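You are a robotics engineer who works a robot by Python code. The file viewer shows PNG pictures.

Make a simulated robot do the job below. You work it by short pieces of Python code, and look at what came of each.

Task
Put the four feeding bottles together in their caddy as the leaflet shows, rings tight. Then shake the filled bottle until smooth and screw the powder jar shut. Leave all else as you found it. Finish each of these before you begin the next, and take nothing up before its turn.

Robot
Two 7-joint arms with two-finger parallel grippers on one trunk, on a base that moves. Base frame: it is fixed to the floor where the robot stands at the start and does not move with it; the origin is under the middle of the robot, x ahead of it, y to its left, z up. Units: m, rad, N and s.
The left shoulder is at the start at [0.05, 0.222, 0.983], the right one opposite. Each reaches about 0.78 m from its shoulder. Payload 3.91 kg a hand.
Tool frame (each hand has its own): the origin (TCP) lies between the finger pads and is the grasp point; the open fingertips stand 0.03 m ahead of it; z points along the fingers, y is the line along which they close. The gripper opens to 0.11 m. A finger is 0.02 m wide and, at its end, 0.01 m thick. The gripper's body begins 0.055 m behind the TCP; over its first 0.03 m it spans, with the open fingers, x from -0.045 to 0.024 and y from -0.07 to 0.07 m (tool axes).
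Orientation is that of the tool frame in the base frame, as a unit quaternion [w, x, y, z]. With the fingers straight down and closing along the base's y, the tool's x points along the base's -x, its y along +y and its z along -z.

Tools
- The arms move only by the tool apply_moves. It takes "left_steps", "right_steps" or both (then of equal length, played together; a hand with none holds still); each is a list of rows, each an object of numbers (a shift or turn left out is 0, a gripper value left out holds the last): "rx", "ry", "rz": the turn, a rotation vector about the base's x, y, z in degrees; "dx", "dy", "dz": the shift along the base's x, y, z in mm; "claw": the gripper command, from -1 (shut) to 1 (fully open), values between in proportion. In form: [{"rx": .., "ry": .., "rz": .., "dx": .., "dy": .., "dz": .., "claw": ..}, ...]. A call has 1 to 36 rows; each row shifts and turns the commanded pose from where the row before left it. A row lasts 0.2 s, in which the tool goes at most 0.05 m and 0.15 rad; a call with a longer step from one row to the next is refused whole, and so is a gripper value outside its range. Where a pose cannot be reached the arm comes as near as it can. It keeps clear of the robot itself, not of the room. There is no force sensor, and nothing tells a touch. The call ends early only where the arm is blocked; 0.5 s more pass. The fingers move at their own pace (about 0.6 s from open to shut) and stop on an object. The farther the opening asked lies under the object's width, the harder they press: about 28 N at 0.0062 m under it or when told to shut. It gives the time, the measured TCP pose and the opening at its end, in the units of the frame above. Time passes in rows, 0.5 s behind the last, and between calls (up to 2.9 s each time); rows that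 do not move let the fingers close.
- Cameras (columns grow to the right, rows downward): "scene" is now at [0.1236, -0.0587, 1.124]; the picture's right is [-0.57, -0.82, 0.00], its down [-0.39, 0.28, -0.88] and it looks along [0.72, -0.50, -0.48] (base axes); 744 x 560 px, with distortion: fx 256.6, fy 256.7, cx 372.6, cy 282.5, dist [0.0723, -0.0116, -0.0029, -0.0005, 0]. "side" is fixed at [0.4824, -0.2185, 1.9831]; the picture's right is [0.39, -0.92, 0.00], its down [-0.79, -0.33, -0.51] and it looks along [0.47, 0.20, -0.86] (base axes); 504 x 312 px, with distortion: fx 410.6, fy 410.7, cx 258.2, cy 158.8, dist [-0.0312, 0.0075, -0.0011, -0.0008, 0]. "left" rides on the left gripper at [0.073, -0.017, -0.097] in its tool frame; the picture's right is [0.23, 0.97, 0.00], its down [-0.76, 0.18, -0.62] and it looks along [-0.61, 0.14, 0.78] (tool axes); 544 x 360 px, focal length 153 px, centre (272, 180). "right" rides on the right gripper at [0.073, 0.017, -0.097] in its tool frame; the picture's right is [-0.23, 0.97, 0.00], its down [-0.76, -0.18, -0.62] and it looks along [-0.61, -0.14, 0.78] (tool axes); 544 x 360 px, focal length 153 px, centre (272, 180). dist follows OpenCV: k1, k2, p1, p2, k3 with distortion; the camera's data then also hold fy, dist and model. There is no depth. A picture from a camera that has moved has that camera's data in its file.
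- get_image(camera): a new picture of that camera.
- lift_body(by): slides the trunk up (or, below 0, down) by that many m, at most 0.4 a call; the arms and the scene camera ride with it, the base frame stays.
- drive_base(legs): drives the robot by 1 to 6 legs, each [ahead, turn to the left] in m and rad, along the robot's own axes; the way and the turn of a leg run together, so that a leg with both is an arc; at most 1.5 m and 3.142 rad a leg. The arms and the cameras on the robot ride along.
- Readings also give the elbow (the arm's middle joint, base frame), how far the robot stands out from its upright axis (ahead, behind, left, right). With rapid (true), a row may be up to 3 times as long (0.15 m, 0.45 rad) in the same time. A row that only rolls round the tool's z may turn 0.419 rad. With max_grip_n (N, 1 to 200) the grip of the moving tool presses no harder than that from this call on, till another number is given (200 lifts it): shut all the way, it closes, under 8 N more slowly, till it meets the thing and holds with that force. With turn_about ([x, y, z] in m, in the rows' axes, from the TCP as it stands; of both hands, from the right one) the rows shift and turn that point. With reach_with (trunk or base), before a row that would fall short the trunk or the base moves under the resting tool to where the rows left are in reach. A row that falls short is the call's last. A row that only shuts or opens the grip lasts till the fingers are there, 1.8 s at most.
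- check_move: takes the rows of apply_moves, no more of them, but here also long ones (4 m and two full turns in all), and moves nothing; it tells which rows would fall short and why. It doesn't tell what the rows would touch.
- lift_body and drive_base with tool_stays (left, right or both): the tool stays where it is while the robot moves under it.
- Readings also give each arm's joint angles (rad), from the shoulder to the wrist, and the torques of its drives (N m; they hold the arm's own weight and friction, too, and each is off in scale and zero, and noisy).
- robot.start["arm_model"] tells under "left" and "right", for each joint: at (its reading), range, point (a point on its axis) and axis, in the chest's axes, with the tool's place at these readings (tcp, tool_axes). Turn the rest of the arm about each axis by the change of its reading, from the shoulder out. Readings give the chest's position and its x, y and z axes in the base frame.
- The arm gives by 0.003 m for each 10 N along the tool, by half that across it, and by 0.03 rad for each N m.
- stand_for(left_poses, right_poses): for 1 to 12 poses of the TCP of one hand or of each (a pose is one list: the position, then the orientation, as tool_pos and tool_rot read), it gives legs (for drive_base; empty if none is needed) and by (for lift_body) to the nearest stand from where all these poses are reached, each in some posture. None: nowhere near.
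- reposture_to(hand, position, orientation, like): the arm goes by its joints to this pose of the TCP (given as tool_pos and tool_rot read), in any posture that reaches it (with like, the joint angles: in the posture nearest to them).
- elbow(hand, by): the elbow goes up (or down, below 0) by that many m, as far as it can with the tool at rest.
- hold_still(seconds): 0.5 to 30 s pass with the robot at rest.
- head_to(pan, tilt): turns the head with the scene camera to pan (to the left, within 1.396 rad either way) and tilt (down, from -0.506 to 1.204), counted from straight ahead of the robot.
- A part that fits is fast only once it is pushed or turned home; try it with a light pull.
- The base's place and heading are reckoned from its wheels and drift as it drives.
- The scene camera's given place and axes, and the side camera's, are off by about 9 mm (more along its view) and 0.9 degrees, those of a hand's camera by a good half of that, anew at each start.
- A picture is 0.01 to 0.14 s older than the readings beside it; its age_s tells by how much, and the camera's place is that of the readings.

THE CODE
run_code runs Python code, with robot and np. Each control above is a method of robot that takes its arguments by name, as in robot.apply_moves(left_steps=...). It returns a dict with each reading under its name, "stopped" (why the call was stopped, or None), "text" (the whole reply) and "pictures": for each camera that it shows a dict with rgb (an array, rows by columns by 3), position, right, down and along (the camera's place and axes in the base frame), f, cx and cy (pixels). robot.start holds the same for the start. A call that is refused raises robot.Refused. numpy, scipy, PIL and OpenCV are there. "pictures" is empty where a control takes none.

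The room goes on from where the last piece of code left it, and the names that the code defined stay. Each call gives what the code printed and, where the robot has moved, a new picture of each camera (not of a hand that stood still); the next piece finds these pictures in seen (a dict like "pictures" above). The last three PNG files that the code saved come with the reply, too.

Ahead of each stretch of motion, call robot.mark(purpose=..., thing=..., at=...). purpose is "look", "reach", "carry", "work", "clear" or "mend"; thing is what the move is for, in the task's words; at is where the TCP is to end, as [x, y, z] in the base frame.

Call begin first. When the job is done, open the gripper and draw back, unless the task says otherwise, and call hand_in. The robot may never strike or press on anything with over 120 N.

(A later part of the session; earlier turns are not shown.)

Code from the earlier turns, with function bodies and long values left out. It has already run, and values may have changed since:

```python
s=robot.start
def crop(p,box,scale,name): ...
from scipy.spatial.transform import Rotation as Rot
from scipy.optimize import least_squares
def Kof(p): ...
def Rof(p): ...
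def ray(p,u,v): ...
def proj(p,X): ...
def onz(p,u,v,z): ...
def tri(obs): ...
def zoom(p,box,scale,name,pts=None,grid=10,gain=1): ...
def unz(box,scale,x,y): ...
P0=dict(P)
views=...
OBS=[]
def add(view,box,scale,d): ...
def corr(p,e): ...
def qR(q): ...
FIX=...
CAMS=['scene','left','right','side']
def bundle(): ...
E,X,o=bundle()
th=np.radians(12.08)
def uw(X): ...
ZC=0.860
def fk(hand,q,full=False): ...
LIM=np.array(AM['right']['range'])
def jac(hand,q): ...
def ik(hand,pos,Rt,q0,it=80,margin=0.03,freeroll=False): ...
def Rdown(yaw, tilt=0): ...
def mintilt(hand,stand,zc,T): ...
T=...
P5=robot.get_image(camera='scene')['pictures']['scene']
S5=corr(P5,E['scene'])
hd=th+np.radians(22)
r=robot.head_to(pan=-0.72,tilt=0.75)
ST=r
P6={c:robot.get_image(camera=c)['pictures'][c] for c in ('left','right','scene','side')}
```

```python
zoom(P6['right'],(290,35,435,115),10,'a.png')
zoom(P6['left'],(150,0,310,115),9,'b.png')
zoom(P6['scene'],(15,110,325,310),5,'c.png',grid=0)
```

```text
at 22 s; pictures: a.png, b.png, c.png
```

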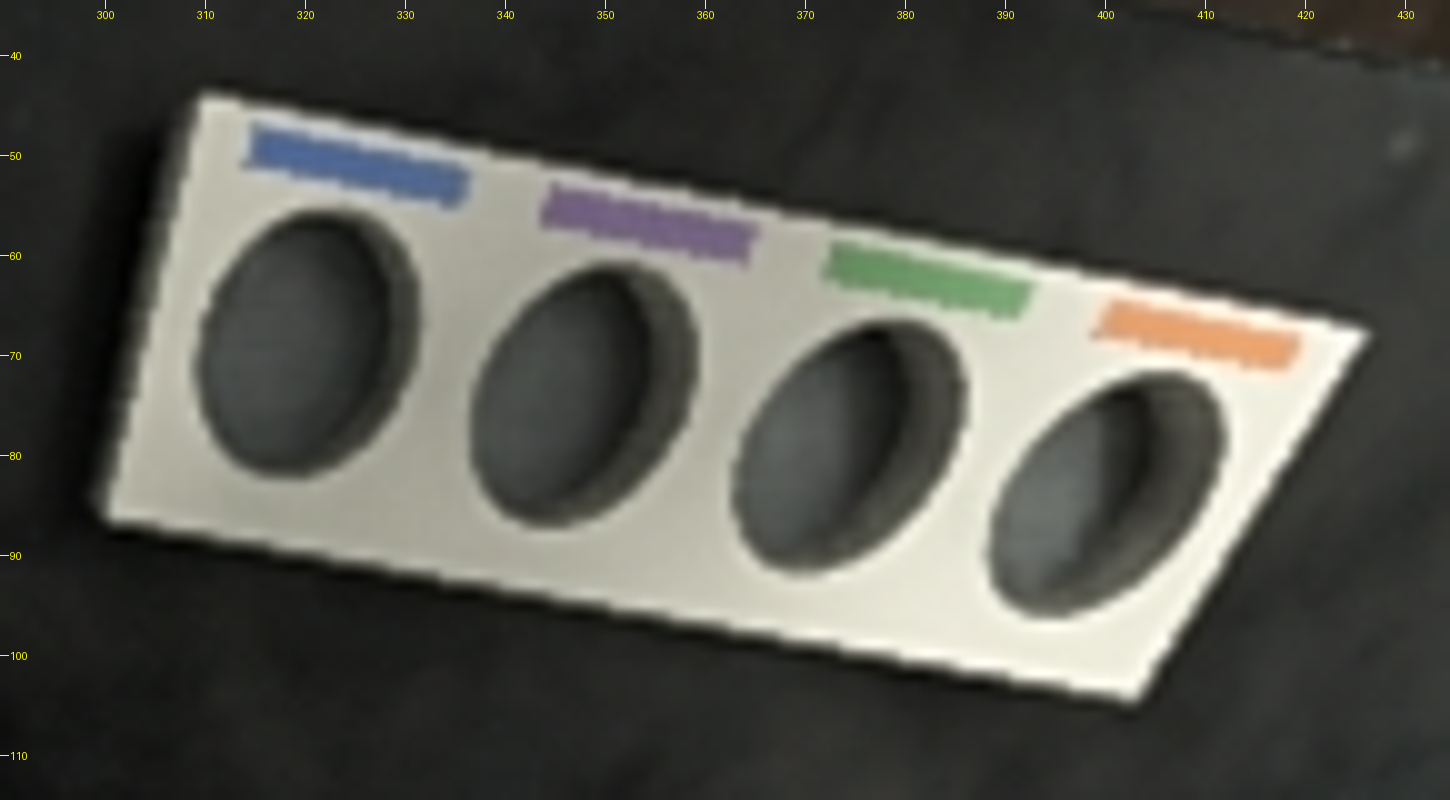

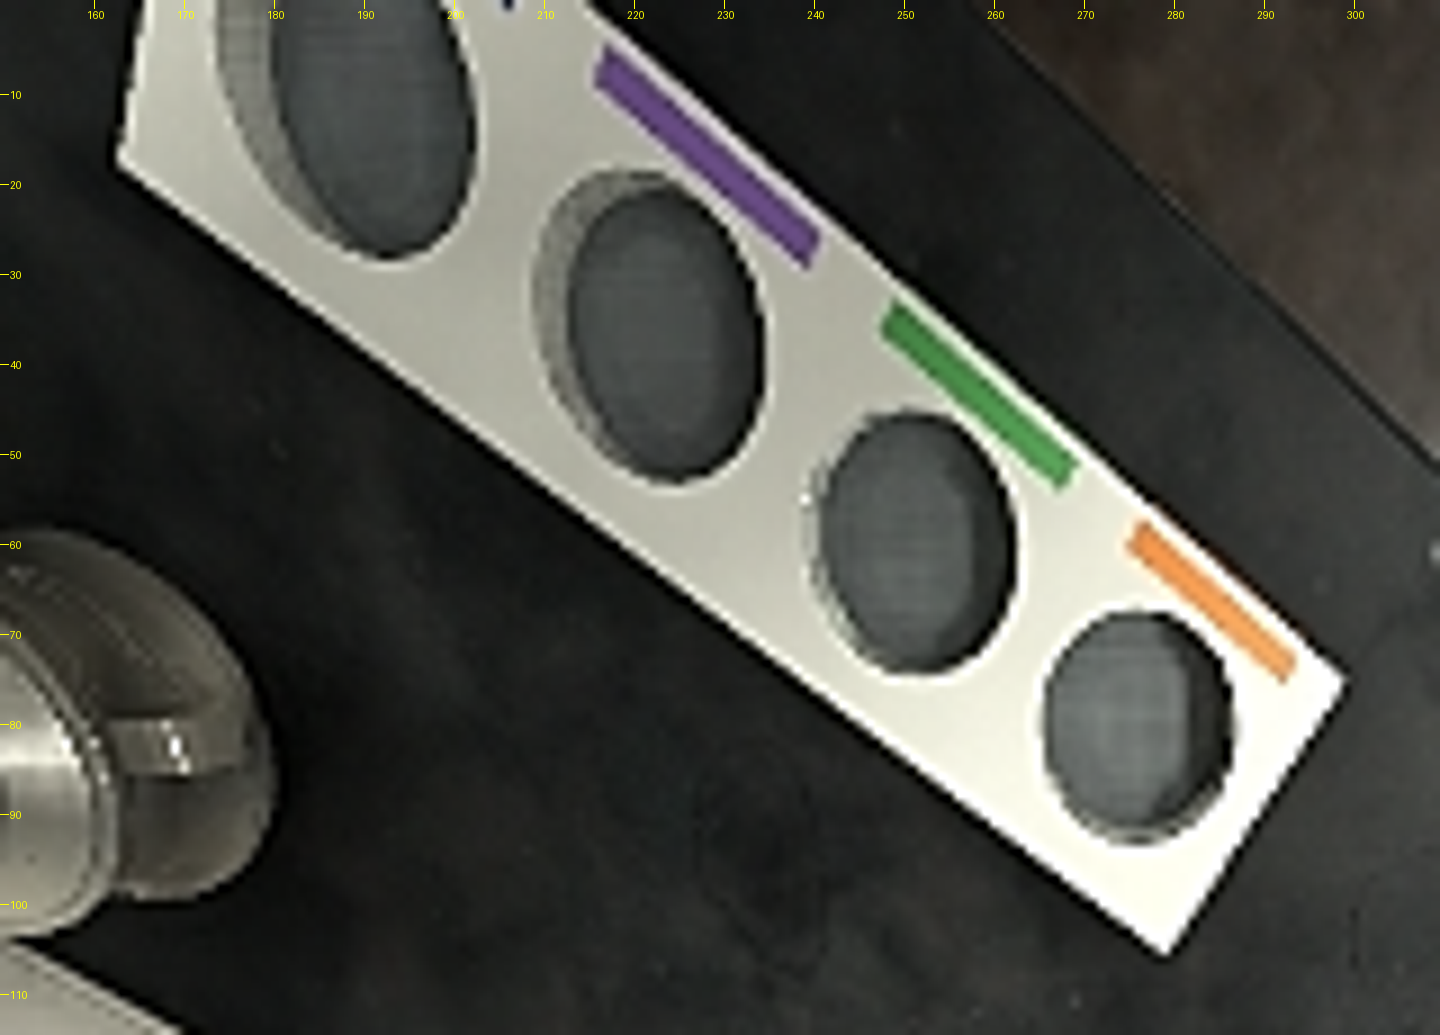

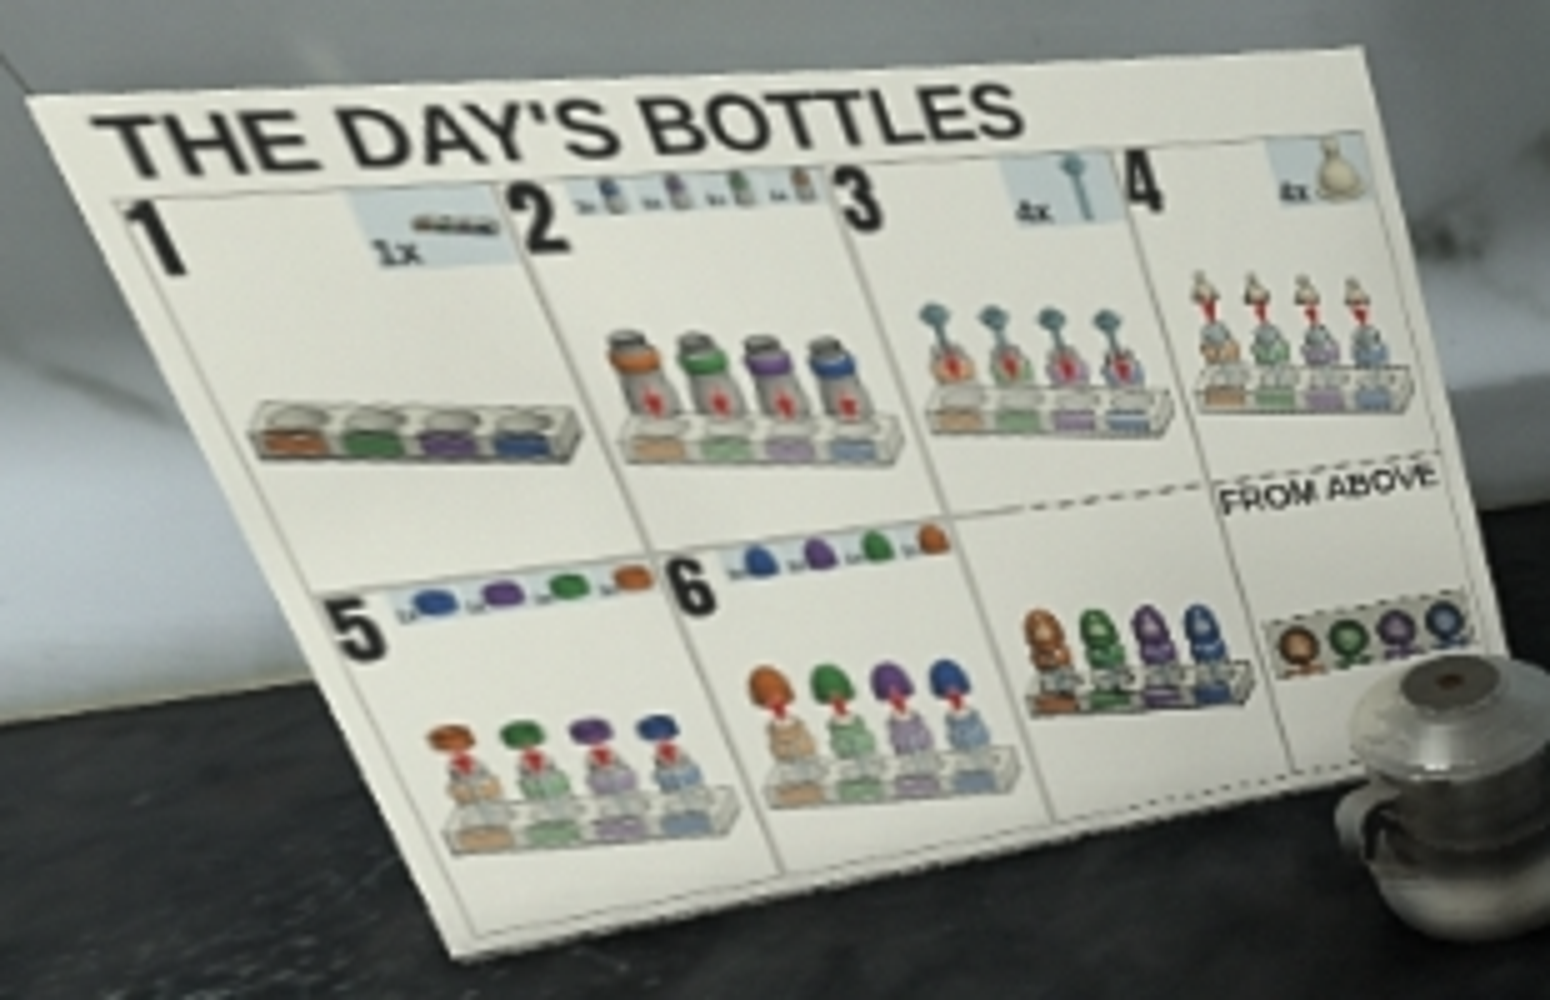

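```python
views.update({'S6':('scene',P6['scene']),'R6':('right',P6['right']),'L6':('left',P6['left'])})
FRAME={v:'A' for v in ('S0','S1','L0','R0','D')}
add('R6',(85,0),9,dict(mFL=(1332,153),mBL=(1344,1324),p1=(1160,325),p2=(871,271),p3=(571,212),q1=(1174,579),q2=(907,526),q5=(1188,822),tD=(152,118),tC=(477,592),tB=(740,668),tA=(529,893),ro=(311,425),rg=(600,480),rp=(996,656),rb=(1060,1004),v4=(311,987),v3=(592,1026),v2=(864,1065),v1=(1126,1102),bp=(398,1224),bo=(650,1255),bb=(897,1288),bg=(1142,1318)))
add('S6',(375,160),7,dict(mFL=(540,1292),mBL=(45,581),p1=(611,1120),p2=(846,1047),p3=(1069,978),q1=(497,978),q2=(721,915),q5=(387,840),tD=(1333,843),tC=(987,704),tB=(783,738),tA=(849,562),ro=(1149,762),rg=(947,816),rp=(604,843),rb=(415,669),v1=(330,491),v2=(547,446),v3=(752,399),v4=(950,354),bg=(232,362),bb=(436,325),bo=(628,286),bp=(813,249),jar=(366,98),lid=(146,350)))
add('D',(270,160),8,dict(lid=(534,350)))
add('S0',(170,175),11,dict(jar=(1097,183)))
add('S6',(70,305),5,dict(cBL=(198,376),cBR=(1303,67),cFL=(58,713),cFR=(1367,274),cFRb=(1374,325)))
add('R6',(290,35),10,dict(cFR=(200,90),cFL=(1373,332),cBL=(1138,705),cBR=(103,519)))
add('L6',(150,0),9,dict(cBR=(116,162),cBL=(1166,958),cFL=(1350,680)))
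add('S6',(15,110),5,dict(lTL=(26,96),lTR=(1362,45),lBL=(453,962)))
def moved(p,f,n=None):
    q=dict(p);R=Rot.from_rotvec([0,0,f[2]]).as_matrix()
    q['position']=R@np.array(p['position'])+[f[0],f[1],0];RR=Rof(p)@R.T
    if n is not None:
        q['position']=q['position']+n[:3];RR=RR@Rot.from_rotvec(n[3:]).as_matrix().T
    q['right'],q['down'],q['along']=RR;return q
SIG={'scene':[.004,.004,.008,.009,.009,.009],'side':[.004,.004,.008,.009,.009,.009],'left':[.0025,.0025,.004,.005,.005,.005],'right':[.0025,.0025,.004,.005,.005,.005]}
def bundle2():
    names=sorted({k for _,k,_ in OBS if k not in FIX and sum(1 for o in OBS if o[1]==k)>1})
    X0=[tri([(views[v][1],*uv) for v,k2,uv in OBS if k2==k])[0] for k in names]
    vs=list(views);nv=len(vs)
    def unpack(x):
        E={c:x[6*i:6*i+6] for i,c in enumerate(CAMS)};fA=x[24:27];N=x[27:27+6*nv].reshape(-1,6)
        X=dict(zip(names,x[27+6*nv:].reshape(-1,3)))
        Rf=Rot.from_rotvec([0,0,fA[2]])
        for k in FIX: X[k]=Rf.apply(FIX[k])+[fA[0],fA[1],0]
        V={v:moved(corr(views[v][1],E[views[v][0]]),fA if FRAME.get(v)=='A' else np.zeros(3),N[i]) for i,v in enumerate(vs)}
        return E,fA,N,X,V
    def f(x):
        E,fA,N,X,V=unpack(x);res=[]
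        for v in vs:
            oo=[(k,uv) for vv,k,uv in OBS if vv==v and k in X]
            res.append(((proj(V[v],[X[k] for k,_ in oo])-[uv for _,uv in oo])/0.3).ravel())
        return np.concatenate(res+[E[c]/SIG[c] for c in CAMS]+[fA/[.02,.02,.05],(N/[.0008,.0008,.0008,.001,.001,.001]).ravel()])
    o=least_squares(f,np.r_[np.zeros(27+6*nv),np.ravel(X0)],loss='soft_l1',x_scale='jac')
    return unpack(o.x)+(o,)
E,fA,N,X,V,o=bundle2()
C=np.linalg.inv(o.jac.T@o.jac);sd=np.sqrt(np.diag(C))
for i,c in enumerate(CAMS): print(c,E[c],sd[6*i:6*i+6])
print(fA,N)
d=(X['cFL']+X['cBL']-X['cFR']-X['cBR']);d2=X['v1']-X['v4'];print(np.degrees(np.arctan2(-d[0],d[1])),np.degrees(np.arctan2(-d2[0],d2[1])))
th=np.arctan2(-d[0],d[1]);U=np.array([np.cos(th),np.sin(th),0]);W=np.array([-np.sin(th),np.cos(th),0])
for k in X: print(k,uw(X[k]),[(v,np.round(proj(V[v],X[k])-uv,1).tolist()) for v,k2,uv in OBS if k2==k and v[-1]=='6'])
print(ST['right_tool_pos'],ST['right_tool_rot'],P6['right']['position'],qR(ST['right_tool_rot']).inv().apply(P6['right']['position']-np.array(ST['right_tool_pos'])),qR(s['right_tool_rot']).inv().apply(P0['right']['position']-np.array(s['right_tool_pos'])))
```

```text
scene [0.0095 0.0082 0.0138 0.0047 0.0047 0.0072] [0.0011 0.0009 0.0012 0.0022 0.0026 0.002 ]
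left [-0.0048 -0.0007  0.0009 -0.0065 -0.007   0.0043] [0.0012 0.0016 0.0013 0.0028 0.0029 0.0026]
right [ 0.0017  0.0038  0.008  -0.0052  0.0017 -0.0029] [0.0014 0.002  0.0015 0.0031 0.0026 0.0026]
side [ 0.0041 -0.0016  0.0082  0.0007 -0.0052  0.0009] [0.0039 0.0036 0.0034 0.0035 0.0036 0.003 ]
[ 0.002   0.0023 -0.0052] [[-0.0002  0.0004 -0.0005 -0.0004 -0.0002  0.0005]
 [ 0.0008 -0.0002  0.0002  0.0003  0.0004 -0.0003]
 [-0.0006 -0.0002  0.      0.      0.0002 -0.0006]
 [ 0.0009  0.0002  0.0001  0.0002 -0.0004  0.0001]
 [ 0.0001 -0.0001 -0.      0.0001  0.      0.    ]
 [-0.0002  0.      0.0001 -0.0001  0.     -0.0001]
 [-0.0002 -0.0003 -0.0001 -0.0004  0.      0.0001]
 [ 0.0005  0.0003 -0.0001  0.0002 -0.0003  0.0003]]
11.566531648868311 11.588353872858383
bb [ 0.7896 -0.4501  0.9705] [('R6', [0.5, 0.1]), ('S6', [0.0, -0.1])]
bg [ 0.7907 -0.3756  0.9683] [('R6', [-0.2, 0.2]), ('S6', [0.1, 0.9])]
bo [ 0.7905 -0.5269  0.969 ] [('R6', [0.4, 0.1]), ('S6', [0.4, 0.3])]
bp [ 0.7907 -0.6025  0.9696] [('R6', [-0.0, -0.0]), ('S6', [0.3, 0.0])]
cBL [0.6116 0.1719 0.893 ] [('S6', [0.1, -0.3]), ('R6', [0.0, -0.5]), ('L6', [0.2, -0.1])]
cBR [ 0.6118 -0.1413  0.8925] [('S6', [-0.1, -0.1]), ('R6', [0.3, -0.0]), ('L6', [-0.0, 0.2])]
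cFL [0.5231 0.1712 0.8938] [('S6', [-0.0, 0.2]), ('R6', [-0.2, -0.1]), ('L6', [-0.2, 0.0])]
cFLb [0.5237 0.1722 0.8601] []
cFR [ 0.5229 -0.141   0.8935] [('S6', [-0.0, -0.1]), ('R6', [0.4, 0.4])]
cFRb [ 0.5237 -0.1409  0.8606] [('S6', [-0.0, 0.1])]
jar [ 1.0041 -0.5425  0.9581] [('S6', [-0.2, 0.0])]
lBL [0.8303 0.2542 0.8648] [('S6', [0.1, -0.5])]
lTL [0.9794 0.2528 1.1249] [('S6', [-0.1, 0.1])]
lTR [ 0.9815 -0.1656  1.1244] [('S6', [0.0, 0.4])]
lid [ 0.9797 -0.4351  0.8738] [('S6', [0.2, 0.0])]
mBL [ 0.8365 -0.3291  0.868 ] [('R6', [-0.0, 0.1]), ('S6', [-0.2, 0.0])]
mFL [ 0.5014 -0.3296  0.8666] [('R6', [0.0, 0.1]), ('S6', [0.0, 0.3])]
mFR [ 0.5038 -0.6566  0.8673] []
p1 [ 0.5414 -0.3777  0.8679] [('R6', [-0.5, 0.0]), ('S6', [0.1, 0.0])]
p2 [ 0.5418 -0.4541  0.8675] [('R6', [-0.7, -0.1]), ('S6', [-0.0, -0.0])]
p3 [ 0.5416 -0.53    0.8676] [('R6', [-0.7, -0.2]), ('S6', [-0.1, 0.1])]
q1 [ 0.5972 -0.3771  0.8688] [('R6', [-0.0, -0.0]), ('S6', [-0.0, 0.0])]
q2 [ 0.596  -0.453   0.8697] [('R6', [0.0, 0.0]), ('S6', [0.0, -0.0])]
q5 [ 0.6615 -0.3776  0.8687] [('R6', [0.1, 0.1]), ('S6', [0.1, -0.0])]
rb [ 0.7204 -0.4183  0.8843] [('R6', [0.9, 0.1]), ('S6', [-0.1, -0.0])]
rg [ 0.5974 -0.5297  0.8833] [('R6', [0.2, 0.1]), ('S6', [-0.2, 0.3])]
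ro [ 0.5962 -0.6035  0.8848] [('R6', [-0.0, -0.1]), ('S6', [-0.1, -0.1])]
rp [ 0.6228 -0.4269  0.8839] [('R6', [-0.1, 0.0]), ('S6', [0.1, 0.2])]
tA [ 0.7067 -0.5785  0.8969] [('R6', [0.2, -0.1]), ('S6', [0.1, -0.0])]
tB [ 0.635  -0.4957  0.8965] [('R6', [0.2, 0.0]), ('S6', [-0.0, -0.1])]
tC [ 0.6271 -0.5651  0.8963] [('R6', [0.0, -0.1]), ('S6', [-0.1, -0.1])]
tD [ 0.5409 -0.6055  0.8969] [('R6', [0.2, 0.2]), ('S6', [-0.1, -0.1])]
v1 [ 0.7212 -0.3753  0.9625] [('R6', [-0.2, -0.0]), ('S6', [0.1, -0.2])]
v2 [ 0.7211 -0.451   0.9626] [('R6', [-0.2, -0.2]), ('S6', [0.0, -0.5])]
v3 [ 0.7212 -0.5269  0.9627] [('R6', [-0.2, -0.2]), ('S6', [0.2, -0.3])]
v4 [ 0.7213 -0.6025  0.9631] [('R6', [-0.3, -0.3]), ('S6', [-0.1, -0.3])]
fLp [0.4793 0.0235 1.072 ] []
fLm [ 0.4549 -0.0939  1.072 ] []
[0.6589, -0.0872, 1.2896] [0.001, -0.284, 0.959, 0.0] [ 0.5877 -0.1143  1.3882] [ 0.0743  0.016  -0.0988] [ 0.0733  0.0168 -0.0965]
at 22 s; pictures: none, as the robot has not moved
```

```python
def xyz(u,w,z): return u*U+w*W+np.array([0,0,z])
def RD(psi,tilt=0): return Rot.from_matrix(Rdown(psi+np.degrees(th),tilt))
CMD={'right':[(np.array([0.658,-0.09,1.2903])+np.array(ST['right_tool_pos']))/2,qR(ST['right_tool_rot']),1.0],
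     'left':[np.array(ST['left_tool_pos']),qR(ST['left_tool_rot']),1.0]}
def cl(wd): return float(np.clip(2*wd/0.11-1,-1,1))
def path(hand,wps,v=0.22,acc=0.7,wmax=0.65,n=None,start=None,vend=None):
    """wps: list of dict(p,R,c,b): b = corner radius. Gives rows on a rounded path with a smooth speed profile."""
    p0,R0,c0=start or CMD[hand]
    Pn=[np.array(p0)];Rn=[R0];Cn=[c0];B=[0]
    for w in wps:
        Pn.append(np.array(w.get('p',Pn[-1]),float));Rn.append(w.get('R',Rn[-1]));Cn.append(w.get('c',Cn[-1]));B.append(w.get('b',0.04))
    m=len(Pn)-1;L=[np.linalg.norm(Pn[i+1]-Pn[i]) for i in range(m)]
    def lin(t):
        i=min(int(t),m-1);f=t-i;return Pn[i]*(1-f)+Pn[i+1]*f
    ts=np.linspace(0,m,m*200+1);PP=np.array([lin(t) for t in ts])
    for i in range(1,m):
        if L[i-1]<1e-6 or L[i]<1e-6: continue
        fa=min(B[i]/L[i-1],0.5 if i>1 else 0.95);fb=min(B[i]/L[i],0.5 if i<m-1 else 0.95)
        if fa<=0: continue
        A_,C_=lin(i-fa),lin(i+fb)
        for k,t in enumerate(ts):
            if i-fa<t<i+fb:
                g=0.5*(t-(i-fa))/fa if t<i else 0.5+0.5*(t-i)/fb
                PP[k]=(1-g)**2*A_+2*g*(1-g)*Pn[i]+g*g*C_
    rv=[(Rn[i+1]*Rn[i].inv()).as_rotvec() for i in range(m)]
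    def ori(t):
        i=min(int(t),m-1);return Rot.from_rotvec(rv[i]*(t-i))*Rn[i]
    seg=np.minimum(ts[:-1].astype(int),m-1)
    ds=np.maximum(np.linalg.norm(np.diff(PP,axis=0),axis=1),np.array([np.linalg.norm(rv[i])/200 for i in seg])*v/wmax)+1e-9
    vm=np.r_[[wps[i].get('v',v) for i in seg],0];vv=vm.copy();vv[0]=0.01;vv[-1]=0.01
    for k in range(len(ds)): vv[k+1]=min(vv[k+1],np.sqrt(vv[k]**2+2*acc*ds[k]))
    for k in range(len(ds)-1,-1,-1): vv[k]=min(vv[k],np.sqrt(vv[k+1]**2+2*acc*ds[k]))
    tt=np.r_[0,np.cumsum(2*ds/(vv[1:]+vv[:-1]))]
    nn=max(int(np.ceil(tt[-1]/0.2)),1,n or 0)
    rows=[];pp,Rp,cp=Pn[0],R0,c0
    for k in range(1,nn+1):
        T_=tt[-1]*k/nn;t=np.interp(T_,tt,ts);p=np.array([np.interp(T_,tt,PP[:,j]) for j in range(3)]);R=ori(t)
        i=min(int(t),m-1);c=Cn[i+1] if wps[i].get('cnow') else np.interp(t,range(m+1),Cn)
        rows.append(mkrow(p-pp,(R*Rp.inv()).as_rotvec(),c if abs(c-cp)>1e-9 else None));pp,Rp,cp=p,R,c
    return rows
def mkrow(d=(0,0,0),rv=(0,0,0),c=None):
    r=dict(dx=float(d[0]*1e3),dy=float(d[1]*1e3),dz=float(d[2]*1e3),rx=float(np.degrees(rv[0])),ry=float(np.degrees(rv[1])),rz=float(np.degrees(rv[2])))
    r={k:round(x,4) for k,x in r.items()}
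    if c is not None: r['claw']=round(float(c),4)
    return r
def after(st,rows):
    p,R,c=st;p=np.array(p)
    for r in rows:
        p=p+np.array([r.get('dx',0),r.get('dy',0),r.get('dz',0)])/1e3
        R=Rot.from_rotvec(np.radians([r.get('rx',0),r.get('ry',0),r.get('rz',0)]))*R;c=r.get('claw',c)
    return [p,R,c]
LOG=[]
def go(right=None,left=None,quiet=False,**kw):
    global ST
    if right and left:
        n=max(len(right),len(left));right=right+[mkrow()]*(n-len(right));left=left+[mkrow()]*(n-len(left))
    a={}
    if right:a['right_steps']=right
    if left:a['left_steps']=left
    r=robot.apply_moves(**a,**kw);ST=r
    for h,rows in (('right',right),('left',left)):
        if not rows: continue
        CMD[h]=after(CMD[h],rows)
        pm,Rm=np.array(r[h+'_tool_pos']),qR(r[h+'_tool_rot'])
        e=pm-CMD[h][0];er=(Rm*CMD[h][1].inv()).as_rotvec()
        LOG.append((h,r['t'],CMD[h][0].copy(),CMD[h][1],pm,Rm,r[h+'_width'],r[h+'_joint angles'],r[h+'_joint torques'],r['chest position']))
        if not quiet: print(h,'t',r['t'],'uwz',uw(pm),'err mm',np.round(uw(e)*1e3,1),'deg',np.round(np.degrees(uw(er)),2),'width',r[h+'_width'],'q',r[h+'_joint angles'],'tau',r[h+'_joint torques'],'chest z',r['chest position'][2])
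        if r['stopped']: CMD[h][0],CMD[h][1]=pm,Rm
    if r['stopped']: print('STOPPED',r['stopped'],r['text'][-400:])
    return r
def check(hand,wps,start=None):
    p,R,_=CMD[hand];rows=[]
    for w in wps:
        p2,R2=np.array(w.get('p',p)),w.get('R',R);rows.append(mkrow(p2-p,(R2*R.inv()).as_rotvec()));p,R=p2,R2
    r=robot.check_move(**{hand+'_steps':rows});return r['text']
PSI=-45
for nm,(u,w) in dict(bb=(0.79,-0.451),bo=(0.79,-0.527),bp=(0.79,-0.6025)).items():
    print(nm,check('right',[dict(p=xyz(u,w,1.03),R=RD(PSI)),dict(p=xyz(u,w,0.945)),dict(p=xyz(u,w,1.07)),dict(p=xyz(0.572,-0.1,1.07)),dict(p=xyz(0.572,0.129,1.07)),dict(p=xyz(0.572,0.129,0.945))]))
print(check('left',[dict(p=xyz(0.48,0.42,1.15))]))
```

```text
bb right hand would fall short: row 5, 6 (row 5: joint 1, 2 at its end (1 is at the shoulder); short by 0.164 m and 0.0 rad; another posture of the arm reaches the last pose; with reach_with the robot looks for a place from which the rows are in reach)
bo right hand would fall short: row 5, 6 (row 5: joint 1, 2 at its end (1 is at the shoulder); short by 0.164 m and 0.0 rad; another posture of the arm reaches the last pose; with reach_with the robot looks for a place from which the rows are in reach)
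bp right hand would fall short: row 2, 3, 5, 6 (row 2: joint 1 at its end (1 is at the shoulder); short by 0.021 m and 0.0 rad; another posture of the arm reaches the last pose; with reach_with the robot looks for a place from which the rows are in reach)
every row is in reach
at 22 s; pictures: scene, side
```

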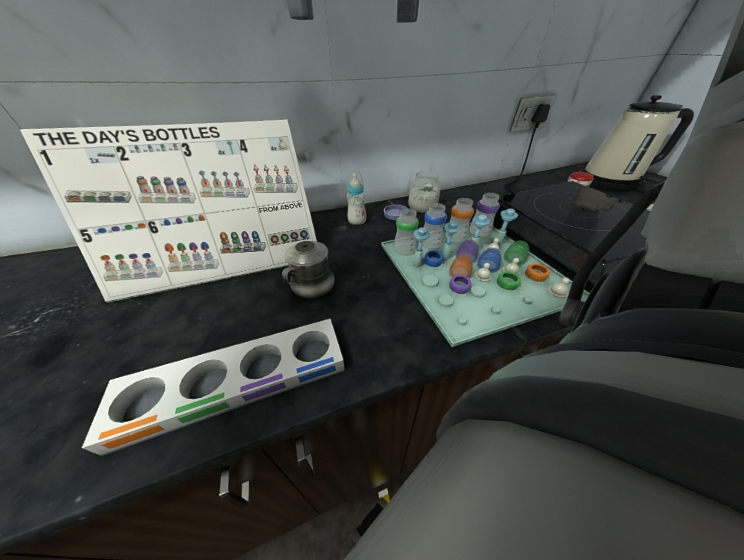

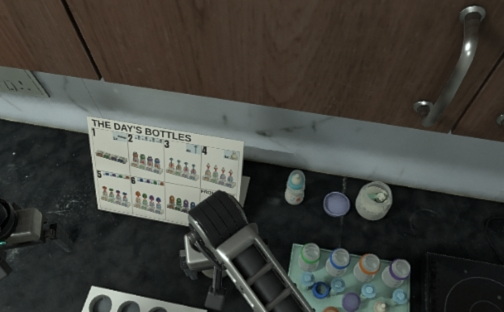

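```python
def chest(r=None):
    r=r or ST; return np.array(r['chest position']),np.array(r['chest axes']).T
CP,CR=chest()
print(CR)
def fkw(hand,q):
    pos,Rt,pts,axs=fk(hand,q,True);return CP+CR@pos,CR@Rt,CP+pts@CR.T
def ikw(hand,p,R,q0,**kw): return ik(hand,CR.T@(p-CP),CR.T@R.as_matrix(),q0,**kw)
q0=np.array(ST['right_joint angles']);print(fkw('right',q0)[0],ST['right_tool_pos'])
rng=np.random.default_rng(0)
def sols(hand,p,R,n=150):
    out=[]
    for i in range(n):
        q,e,_=ikw(hand,p,R,rng.uniform(LIM[:,0],LIM[:,1]),it=60)
        if e<5e-4 and not any(np.abs(q-o).max()<0.25 for o in out): out.append(q)
    return out
def sim(hand,qa,qb):
    pa,pb=fkw(hand,qa)[0],fkw(hand,qb)[0];dev=0;zmin=9;tl=0;top=0;um=0
    for t in np.linspace(0,1,30):
        p,R,pts=fkw(hand,qa+(qb-qa)*t);d=pb-pa;f=np.clip((p-pa)@d/(d@d+1e-12),0,1);dev=max(dev,np.linalg.norm(p-pa-f*d));zmin=min(zmin,p[2]);tl=max(tl,np.degrees(np.arccos(-R[2,2])));top=max(top,pts[:,2].max());um=max(um,p@U)
    return np.round([dev,zmin,tl,top,um],3)
for p in (xyz(0.79,-0.451,1.08),xyz(0.68,-0.40,1.10)):
    print(uw(p))
    for q in sorted(sols('right',p,RD(PSI)),key=lambda q:q[0]):
        print(np.round(q,2),'elbow',uw(fkw('right',q)[2][3]),sim('right',q0,q))
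```

```text
[[ 0.8381 -0.5456  0.    ]
 [ 0.5456  0.8381  0.    ]
 [ 0.      0.      1.    ]]
[ 0.6582 -0.0892  1.2899] [0.6589, -0.0872, 1.2896]
[ 0.79  -0.451  1.08 ]
code24:20: RuntimeWarning: invalid value encountered in arccos
  p,R,pts=fkw(hand,qa+(qb-qa)*t);d=pb-pa;f=np.clip((p-pa)@d/(d@d+1e-12),0,1);dev=max(dev,np.linalg.norm(p-pa-f*d));zmin=min(zmin,p[2]);tl=max(tl,np.degrees(np.arccos(-R[2,2])));top=max(top,pts[:,2].max());um=max(um,p@U)
[-1.12  1.92  1.34  1.06  1.61 -1.81  0.98] elbow [ 0.5119 -0.4862  1.2006] [  0.322   1.08  110.619   1.48    0.958]
[-1.01  1.93  1.17  1.06 -1.47  1.77 -2.16] elbow [ 0.5096 -0.4859  1.2107] [0.054 1.08  5.42  1.48  0.791]
[-0.84  1.97  0.88  1.06  1.8  -1.69  0.97] elbow [ 0.5058 -0.4832  1.2299] [  0.316   1.08  106.82    1.48    0.955]
[-0.62  2.11  0.38  1.06  2.1  -1.53  0.9 ] elbow [ 0.5017 -0.4672  1.2713] [  0.306   1.08  101.344   1.48    0.954]
[-0.6   2.49 -0.32  1.06  2.83 -1.28  0.59] elbow [ 0.5148 -0.3908  1.3334] [ 0.285  1.08  90.075  1.48   0.962]
[-0.59  2.16  0.27  1.06 -0.96  1.49 -2.27] elbow [ 0.5017 -0.4603  1.2819] [0.043 1.08  5.869 1.48  0.79 ]
[-0.57  2.38 -0.15  1.06 -0.53  1.33 -2.44] elbow [ 0.508  -0.4167  1.3219] [0.049 1.08  8.878 1.48  0.79 ]
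[-0.56  2.27  0.04  1.06  2.39 -1.4   0.8 ] elbow [ 0.5034 -0.4403  1.3046] [ 0.296  1.08  96.33   1.48   0.956]
[ 1.56  1.2  -1.09  1.06 -1.82  1.98 -2.18] elbow [ 0.5242 -0.4794  1.1609] [ 0.172  1.067 16.005  1.492  0.79 ]
[ 1.57  1.2  -1.1   1.06  1.32 -1.98  0.96] elbow [ 0.524  -0.4795  1.1612] [  0.381   1.075 121.579   1.492   0.86 ]
[ 1.62  0.24  1.18  1.06 -1.42 -1.92 -0.12] elbow [ 0.6058 -0.2506  1.1733] [  0.578   1.049 159.964   1.53    0.79 ]
[ 1.91  0.19  1.63  1.06 -1.92 -1.63 -0.09] elbow [ 0.5906 -0.2435  1.2464] [  0.64    1.013 164.414   1.548   0.79 ]
[ 1.94  1.23 -1.67  1.06  1.56 -1.84  0.98] elbow [ 0.5138 -0.4859  1.1933] [  0.356   1.065 117.808   1.491   0.874]
[ 2.02  1.22 -1.81  1.06 -1.53  1.81 -2.16] elbow [ 0.5119 -0.4862  1.201 ] [ 0.171  1.044 23.062  1.491  0.79 ]
[ 2.12  1.21 -1.96  1.06  1.67 -1.77  0.98] elbow [ 0.5097 -0.486   1.2099] [  0.339   1.058 116.051   1.49    0.884]
[ 2.15  0.25  2.01  1.06 -2.35 -1.42  0.05] elbow [ 0.5679 -0.269   1.3006] [  0.698   0.963 168.719   1.563   0.79 ]
[ 2.28  0.33  2.23  1.06  0.51  1.33 -2.97] elbow [ 0.5528 -0.2951  1.3229] [  0.597   0.967 109.967   1.572   0.79 ]
[ 2.36  0.39  2.37  1.06 -2.83 -1.28  0.27] elbow [ 0.5421 -0.317   1.3334] [  0.756   0.897 169.026   1.578   0.79 ]
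[ 2.43  1.11 -2.52  1.06  1.94 -1.62  0.94] elbow [ 0.5031 -0.4773  1.2501] [  0.29    1.034 112.374   1.488   0.911]
[ 2.43  0.48  2.53  1.06  0.09  1.26 -2.76] elbow [ 0.5313 -0.3427  1.3387] [  0.635   0.932 116.755   1.583   0.79 ]
[ 2.43  1.11 -2.54  1.06 -1.19  1.61 -2.2 ] elbow [ 0.503  -0.4769  1.251 ] [ 0.155  1.009 33.89   1.487  0.79 ]
[ 0.68 -0.4   1.1 ]
[-0.95  1.65  1.37  1.71  1.68 -1.98  1.39] elbow [ 0.4518 -0.5339  1.1742] [  0.259   1.1   110.839   1.48    0.875]
[-0.92  1.65  1.33  1.71 -1.46  1.97 -1.75] elbow [ 0.4516 -0.5339  1.1749] [0.029 1.1   2.771 1.48  0.685]
[-0.64  1.66  1.04  1.71  1.7  -1.95  1.39] elbow [ 0.4489 -0.5348  1.1811] [  0.262   1.1   110.132   1.48    0.87 ]
[-0.09  2.54 -0.39  1.71  2.57 -1.16  0.91] elbow [ 0.41   -0.4219  1.3902] [ 0.235  1.1   86.715  1.48   0.868]
[-0.08  1.75  0.38  1.71 -1.35  1.83 -1.78] elbow [ 0.4377 -0.5356  1.2108] [0.034 1.1   1.521 1.48  0.68 ]
[-0.06  2.49 -0.35  1.71 -0.63  1.19 -2.19] elbow [ 0.4087 -0.434   1.3828] [0.034 1.1   1.404 1.48  0.687]
[-0.    1.8   0.25  1.71  1.84 -1.78  1.35] elbow [ 0.433  -0.5344  1.2245] [  0.265   1.1   106.534   1.48    0.859]
[ 0.02  2.27 -0.21  1.71  2.26 -1.35  1.13] elbow [ 0.4077 -0.481   1.3419] [ 0.241  1.1   93.494  1.48   0.863]
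[ 0.04  2.2  -0.16  1.71 -0.95  1.4  -1.97] elbow [ 0.4093 -0.4936  1.3263] [0.025 1.1   1.549 1.48  0.684]
[ 0.07  1.95  0.04  1.71 -1.18  1.63 -1.84] elbow [ 0.4213 -0.5257  1.2641] [0.033 1.1   2.166 1.48  0.68 ]
[ 1.65 -0.11  1.2   1.71 -1.71 -1.94 -0.48] elbow [ 0.5795 -0.1509  1.1841] [  0.519   1.08  167.367   1.512   0.68 ]
[ 1.72 -0.14  1.27  1.71  1.37  1.86  2.68] elbow [ 0.574  -0.1457  1.2036] [ 0.39   1.072 85.105  1.515  0.68 ]
[ 1.99 -0.18  1.56  1.71  1.15  1.6   2.77] elbow [ 0.5489 -0.1433  1.2735] [ 0.431  1.054 90.702  1.528  0.68 ]
[ 2.02 -0.18  1.59  1.71 -2.02 -1.57 -0.36] elbow [ 0.5459 -0.1444  1.2806] [  0.572   1.05  172.666   1.529   0.68 ]
[ 2.19  1.49 -1.77  1.71  1.68 -1.98  1.39] elbow [ 0.4518 -0.5339  1.1742] [  0.34    1.097 117.733   1.489   0.816]
[ 2.35 -0.11  1.94  1.71  0.81  1.29  2.97] elbow [ 0.5061 -0.1791  1.3558] [ 0.49   1.019 98.817  1.545  0.68 ]
[ 2.35  1.49 -1.95  1.71 -1.45  1.96 -1.75] elbow [ 0.4504 -0.5343  1.1777] [ 0.159  1.086 16.788  1.49   0.68 ]
[ 2.45  1.48 -2.05  1.71  1.7  -1.95  1.39] elbow [ 0.4494 -0.5346  1.1799] [  0.339   1.096 117.852   1.49    0.82 ]
[ 2.61  0.03  2.22  1.7  -2.69 -1.11  0.09] elbow [ 0.4693 -0.237   1.4014] [  0.672   0.941 174.466   1.558   0.684]
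[ 2.66  1.47 -2.28  1.71 -1.43  1.93 -1.76] elbow [ 0.4471 -0.5352  1.1859] [ 0.164  1.078 20.672  1.491  0.68 ]
[ 2.67  0.08  2.29  1.71  0.34  1.08 -2.96] elbow [ 0.4602 -0.2554  1.409 ] [  0.549   0.975 108.532   1.561   0.68 ]
[ 2.86  1.45 -2.51  1.71  1.74 -1.9   1.38] elbow [ 0.4437 -0.5357  1.1946] [  0.328   1.094 117.668   1.492   0.835]
[ 2.88  0.32  2.53  1.71 -0.12  1.04 -2.59] elbow [ 0.4288 -0.3376  1.4178] [  0.588   0.938 117.994   1.573   0.68 ]
[ 2.88  1.44 -2.54  1.71 -1.39  1.89 -1.76] elbow [ 0.4432 -0.5357  1.1958] [ 0.165  1.071 23.91   1.492  0.68 ]
at 22 s; pictures: none, as the robot has not moved
```

```python
pH=xyz(0.785,-0.448,1.10)
qb,e,_=ikw('right',pH,RD(PSI),[2.1,1.22,-1.9,1.06,-1.5,1.85,-2.16]);print(qb,e,sim('right',q0,qb))
for t in np.linspace(0,1,8):
    p,R,pts=fkw('right',q0+(qb-q0)*t);print(uw(p),uw(pts[3]),uw(pts[5]))
def wq(R): x,y,z,w=R.as_quat(); return [float(w),float(x),float(y),float(z)]
robot.mark(purpose='reach',thing='blue feeding bottle',at=xyz(0.79,-0.451,0.945).tolist())
r=robot.reposture_to(hand='right',position=pH.tolist(),orientation=wq(RD(PSI)),like=qb.tolist());ST=r
print(r['text'])
CMD['right']=[pH,RD(PSI),1.0]
print(np.array(r['right_tool_pos'])-pH)
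for nm,(u,w) in dict(bb=(0.79,-0.451),bo=(0.79,-0.527),bp=(0.79,-0.6025)).items():
    print(nm,check('right',[dict(p=xyz(u,w,1.03),R=RD(PSI)),dict(p=xyz(u,w,0.945)),dict(p=xyz(u,w,1.07)),dict(p=xyz(0.572,-0.1,1.07)),dict(p=xyz(0.572,0.129,1.07)),dict(p=xyz(0.572,0.129,0.945))]))
```

```text
[ 2.1213  1.2071 -1.8851  1.0609 -1.5042  1.8406 -2.1488] 2.048304288226438e-06 [ 0.167  1.054 24.462  1.492  0.785]
[ 0.6269 -0.2194  1.2899] [ 0.4451 -0.4175  1.375 ] [ 0.6269 -0.2193  1.4799]
[ 0.6442 -0.3544  1.3012] [ 0.3943 -0.4824  1.3468] [ 0.6215 -0.3747  1.4888]
[ 0.6435 -0.4649  1.26  ] [ 0.366  -0.5298  1.2928] [ 0.612  -0.5076  1.4425]
[ 0.6509 -0.5225  1.1837] [ 0.3673 -0.5547  1.2309] [ 0.6234 -0.5867  1.3604]
[ 0.6764 -0.5247  1.1078] [ 0.3957 -0.5569  1.1808] [ 0.6627 -0.602   1.2809]
[ 0.7139 -0.4931  1.0617] [ 0.4398 -0.5409  1.1581] [ 0.7164 -0.5659  1.2371]
[ 0.753  -0.4588  1.058 ] [ 0.4834 -0.5143  1.1696] [ 0.7627 -0.5051  1.242 ]
[ 0.7851 -0.448   1.1   ] [ 0.5096 -0.4856  1.2119] [ 0.785 -0.448  1.29 ]
t: 26.6
left_tool_pos: [0.5503, 0.255, 1.271]
left_tool_rot: [0.0, -0.285, 0.959, -0.001]
left_width: 0.1103
left_joint angles: [2.21, 0.157, -1.564, 0.948, -1.089, 2.009, -2.239]
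left_joint torques: [12.32, 1.51, 4.33, -1.57, -0.09, -0.03, 0.14]
left_elbow: [0.3019, 0.3218, 1.3343]
right_tool_pos: [0.8593, -0.2811, 1.0997]
right_tool_rot: [-0.002, 0.289, 0.957, 0.0]
right_width: 0.1097
right_joint angles: [2.037, 1.216, -1.759, 1.063, -1.55, 1.871, -2.143]
right_joint torques: [10.13, -5.07, 5.14, -0.05, 0.03, 0.1, 0.0]
right_elbow: [0.6003, -0.3747, 1.2068]
trunk travel left (down, up): [-0.394, 0.088]
robot x, y, heading: [0.1963, -0.0472, 0.574]
stands out: [0.51, 0.293, 0.312, 0.607]
chest position: [0.1952, -0.0455, 1.1549]
chest axes: [[0.8381, 0.5456, 0.0], [-0.5456, 0.8381, 0.0], [0.0, 0.0, 1.0]]
head pan, tilt: [-0.721, 0.752]
[ 0.0004  0.0004 -0.0003]
bb right hand would fall short: row 5, 6 (row 5: the arm would meet the other arm; short by 0.078 m and 0.0 rad; another posture of the arm reaches the last pose; with reach_with the robot looks for a place from which the rows are in reach)
bo right hand would fall short: row 5, 6 (row 5: the arm would meet the other arm; short by 0.073 m and 0.0 rad; another posture of the arm reaches the last pose; with reach_with the robot looks for a place from which the rows are in reach)
bp right hand would fall short: row 3, 5, 6 (row 3: the arm is stretched; short by 0.027 m and 0.0 rad; another posture of the arm reaches the last pose; with reach_with the robot looks for a place from which the rows are in reach)
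at 27 s; pictures: scene, right, side
```

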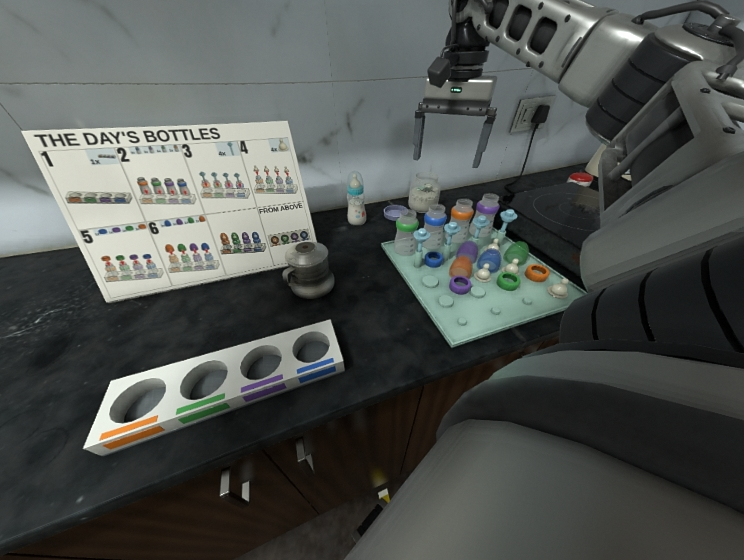

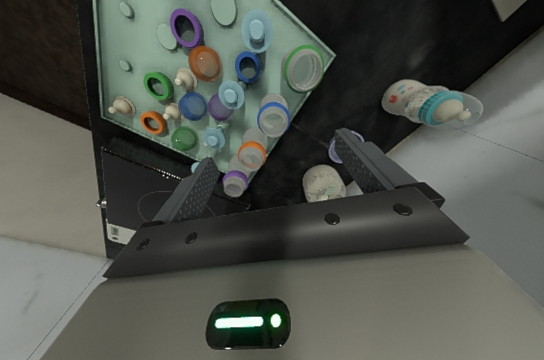

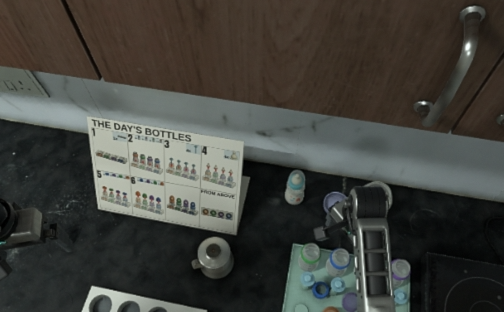

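```python
P7=dict(seen)
robot.mark(purpose='reach',thing='blue feeding bottle',at=xyz(0.79,-0.451,0.945).tolist())
rl=path('left',[dict(p=xyz(0.47,0.43,1.15))])
rr=path('right',[dict(p=xyz(0.7905,-0.451,1.015),c=cl(0.076))],n=len(rl))
r=go(rr,rl);P8=r['pictures'];print(P8.keys(),len(rl))
zoom(P7['right'],(85,0,365,210),5,'a.png')
zoom(P8['right'],(90,0,420,230),4.5,'b.png')
zoom(P8['scene'],(385,90,555,280),7,'c.png')
```

```text
right t 29.1 uwz [ 0.7907 -0.4515  1.0143] err mm [ 0.2 -0.5 -0.7] deg [ 0.01  0.26 -0.28] width 0.0759 q [1.904, 1.271, -1.85, 1.129, -1.501, 1.653, -2.131] tau [10.32, -4.03, 5.38, -0.47, 0.04, 0.05, -0.04] chest z 1.1512
left t 29.1 uwz [0.467  0.4313 1.1505] err mm [-3.   1.3  0.5] deg [-0.11 -0.01  0.  ] width 0.1103 q [2.229, 1.004, -1.899, 1.414, -1.264, 1.855, -2.745] tau [9.27, -4.54, 6.08, -0.53, -0.11, 0.01, 0.11] chest z 1.1512
dict_keys([]) 10
Traceback (most recent call last):
  File "code26", line 8, in <module>
    zoom(P8['right'],(90,0,420,230),4.5,'b.png')
         ~~^^^^^^^^^
KeyError: 'right'
at 29 s; pictures: scene, right, left, side, a.png
```

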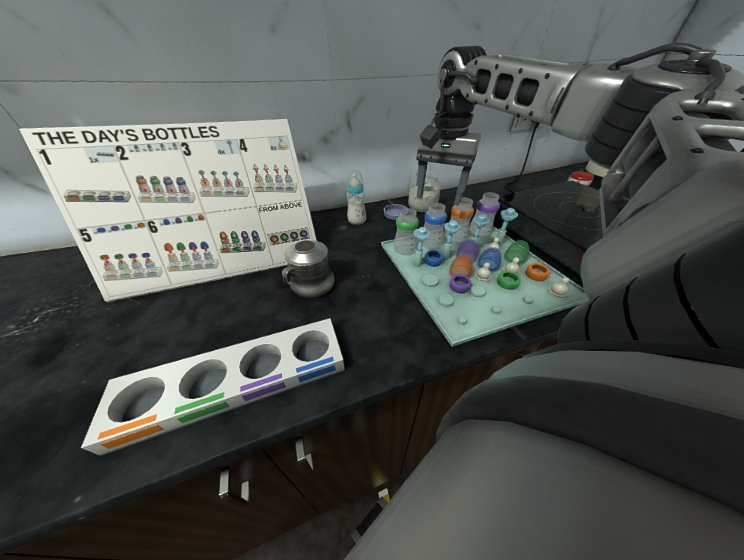

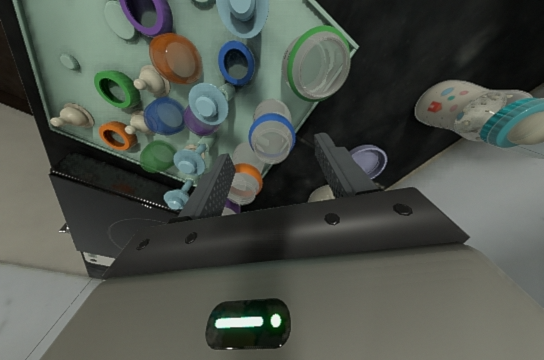

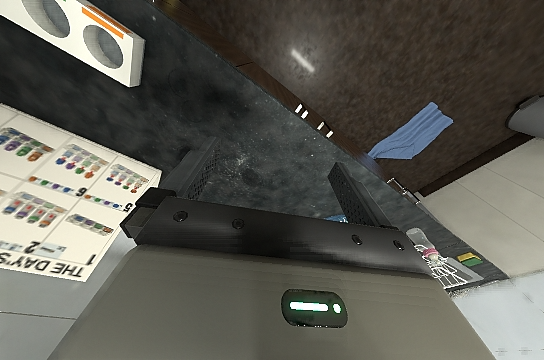

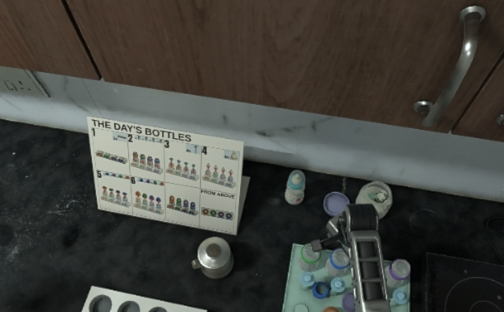

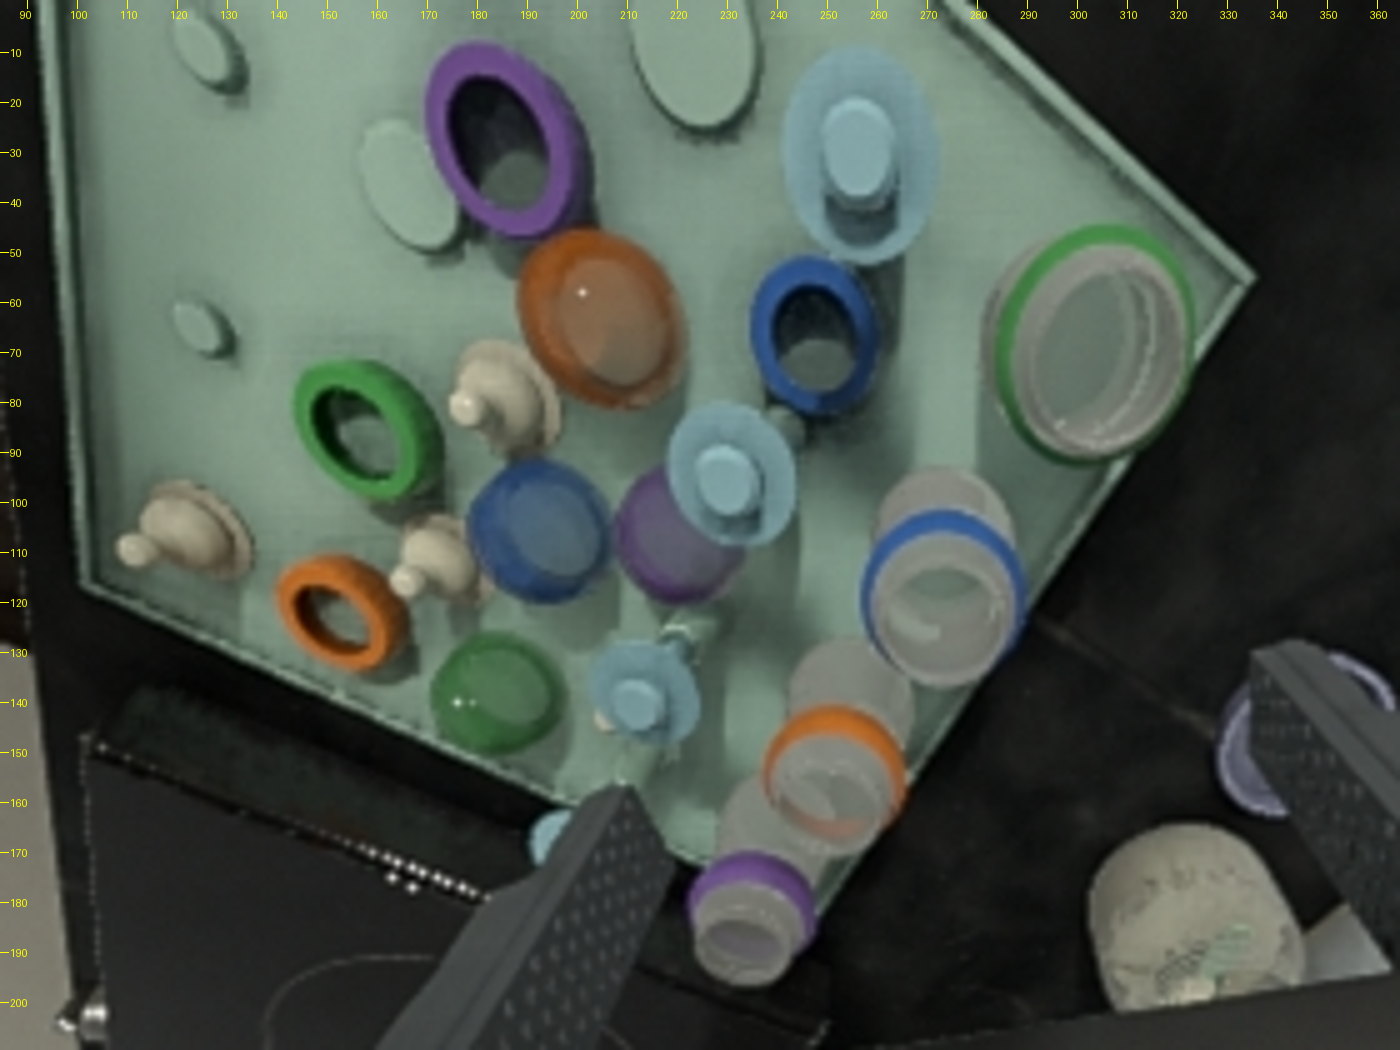

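```python
P8=dict(seen)
zoom(P8['right'],(40,0,370,225),4.6,'a.png')
zoom(P8['right'],(195,90,365,210),9,'b.png',gain=1.4)
zoom(P8['scene'],(385,120,525,270),9,'c.png',gain=1.3)
```

```text
at 29 s; pictures: a.png, b.png, c.png
```

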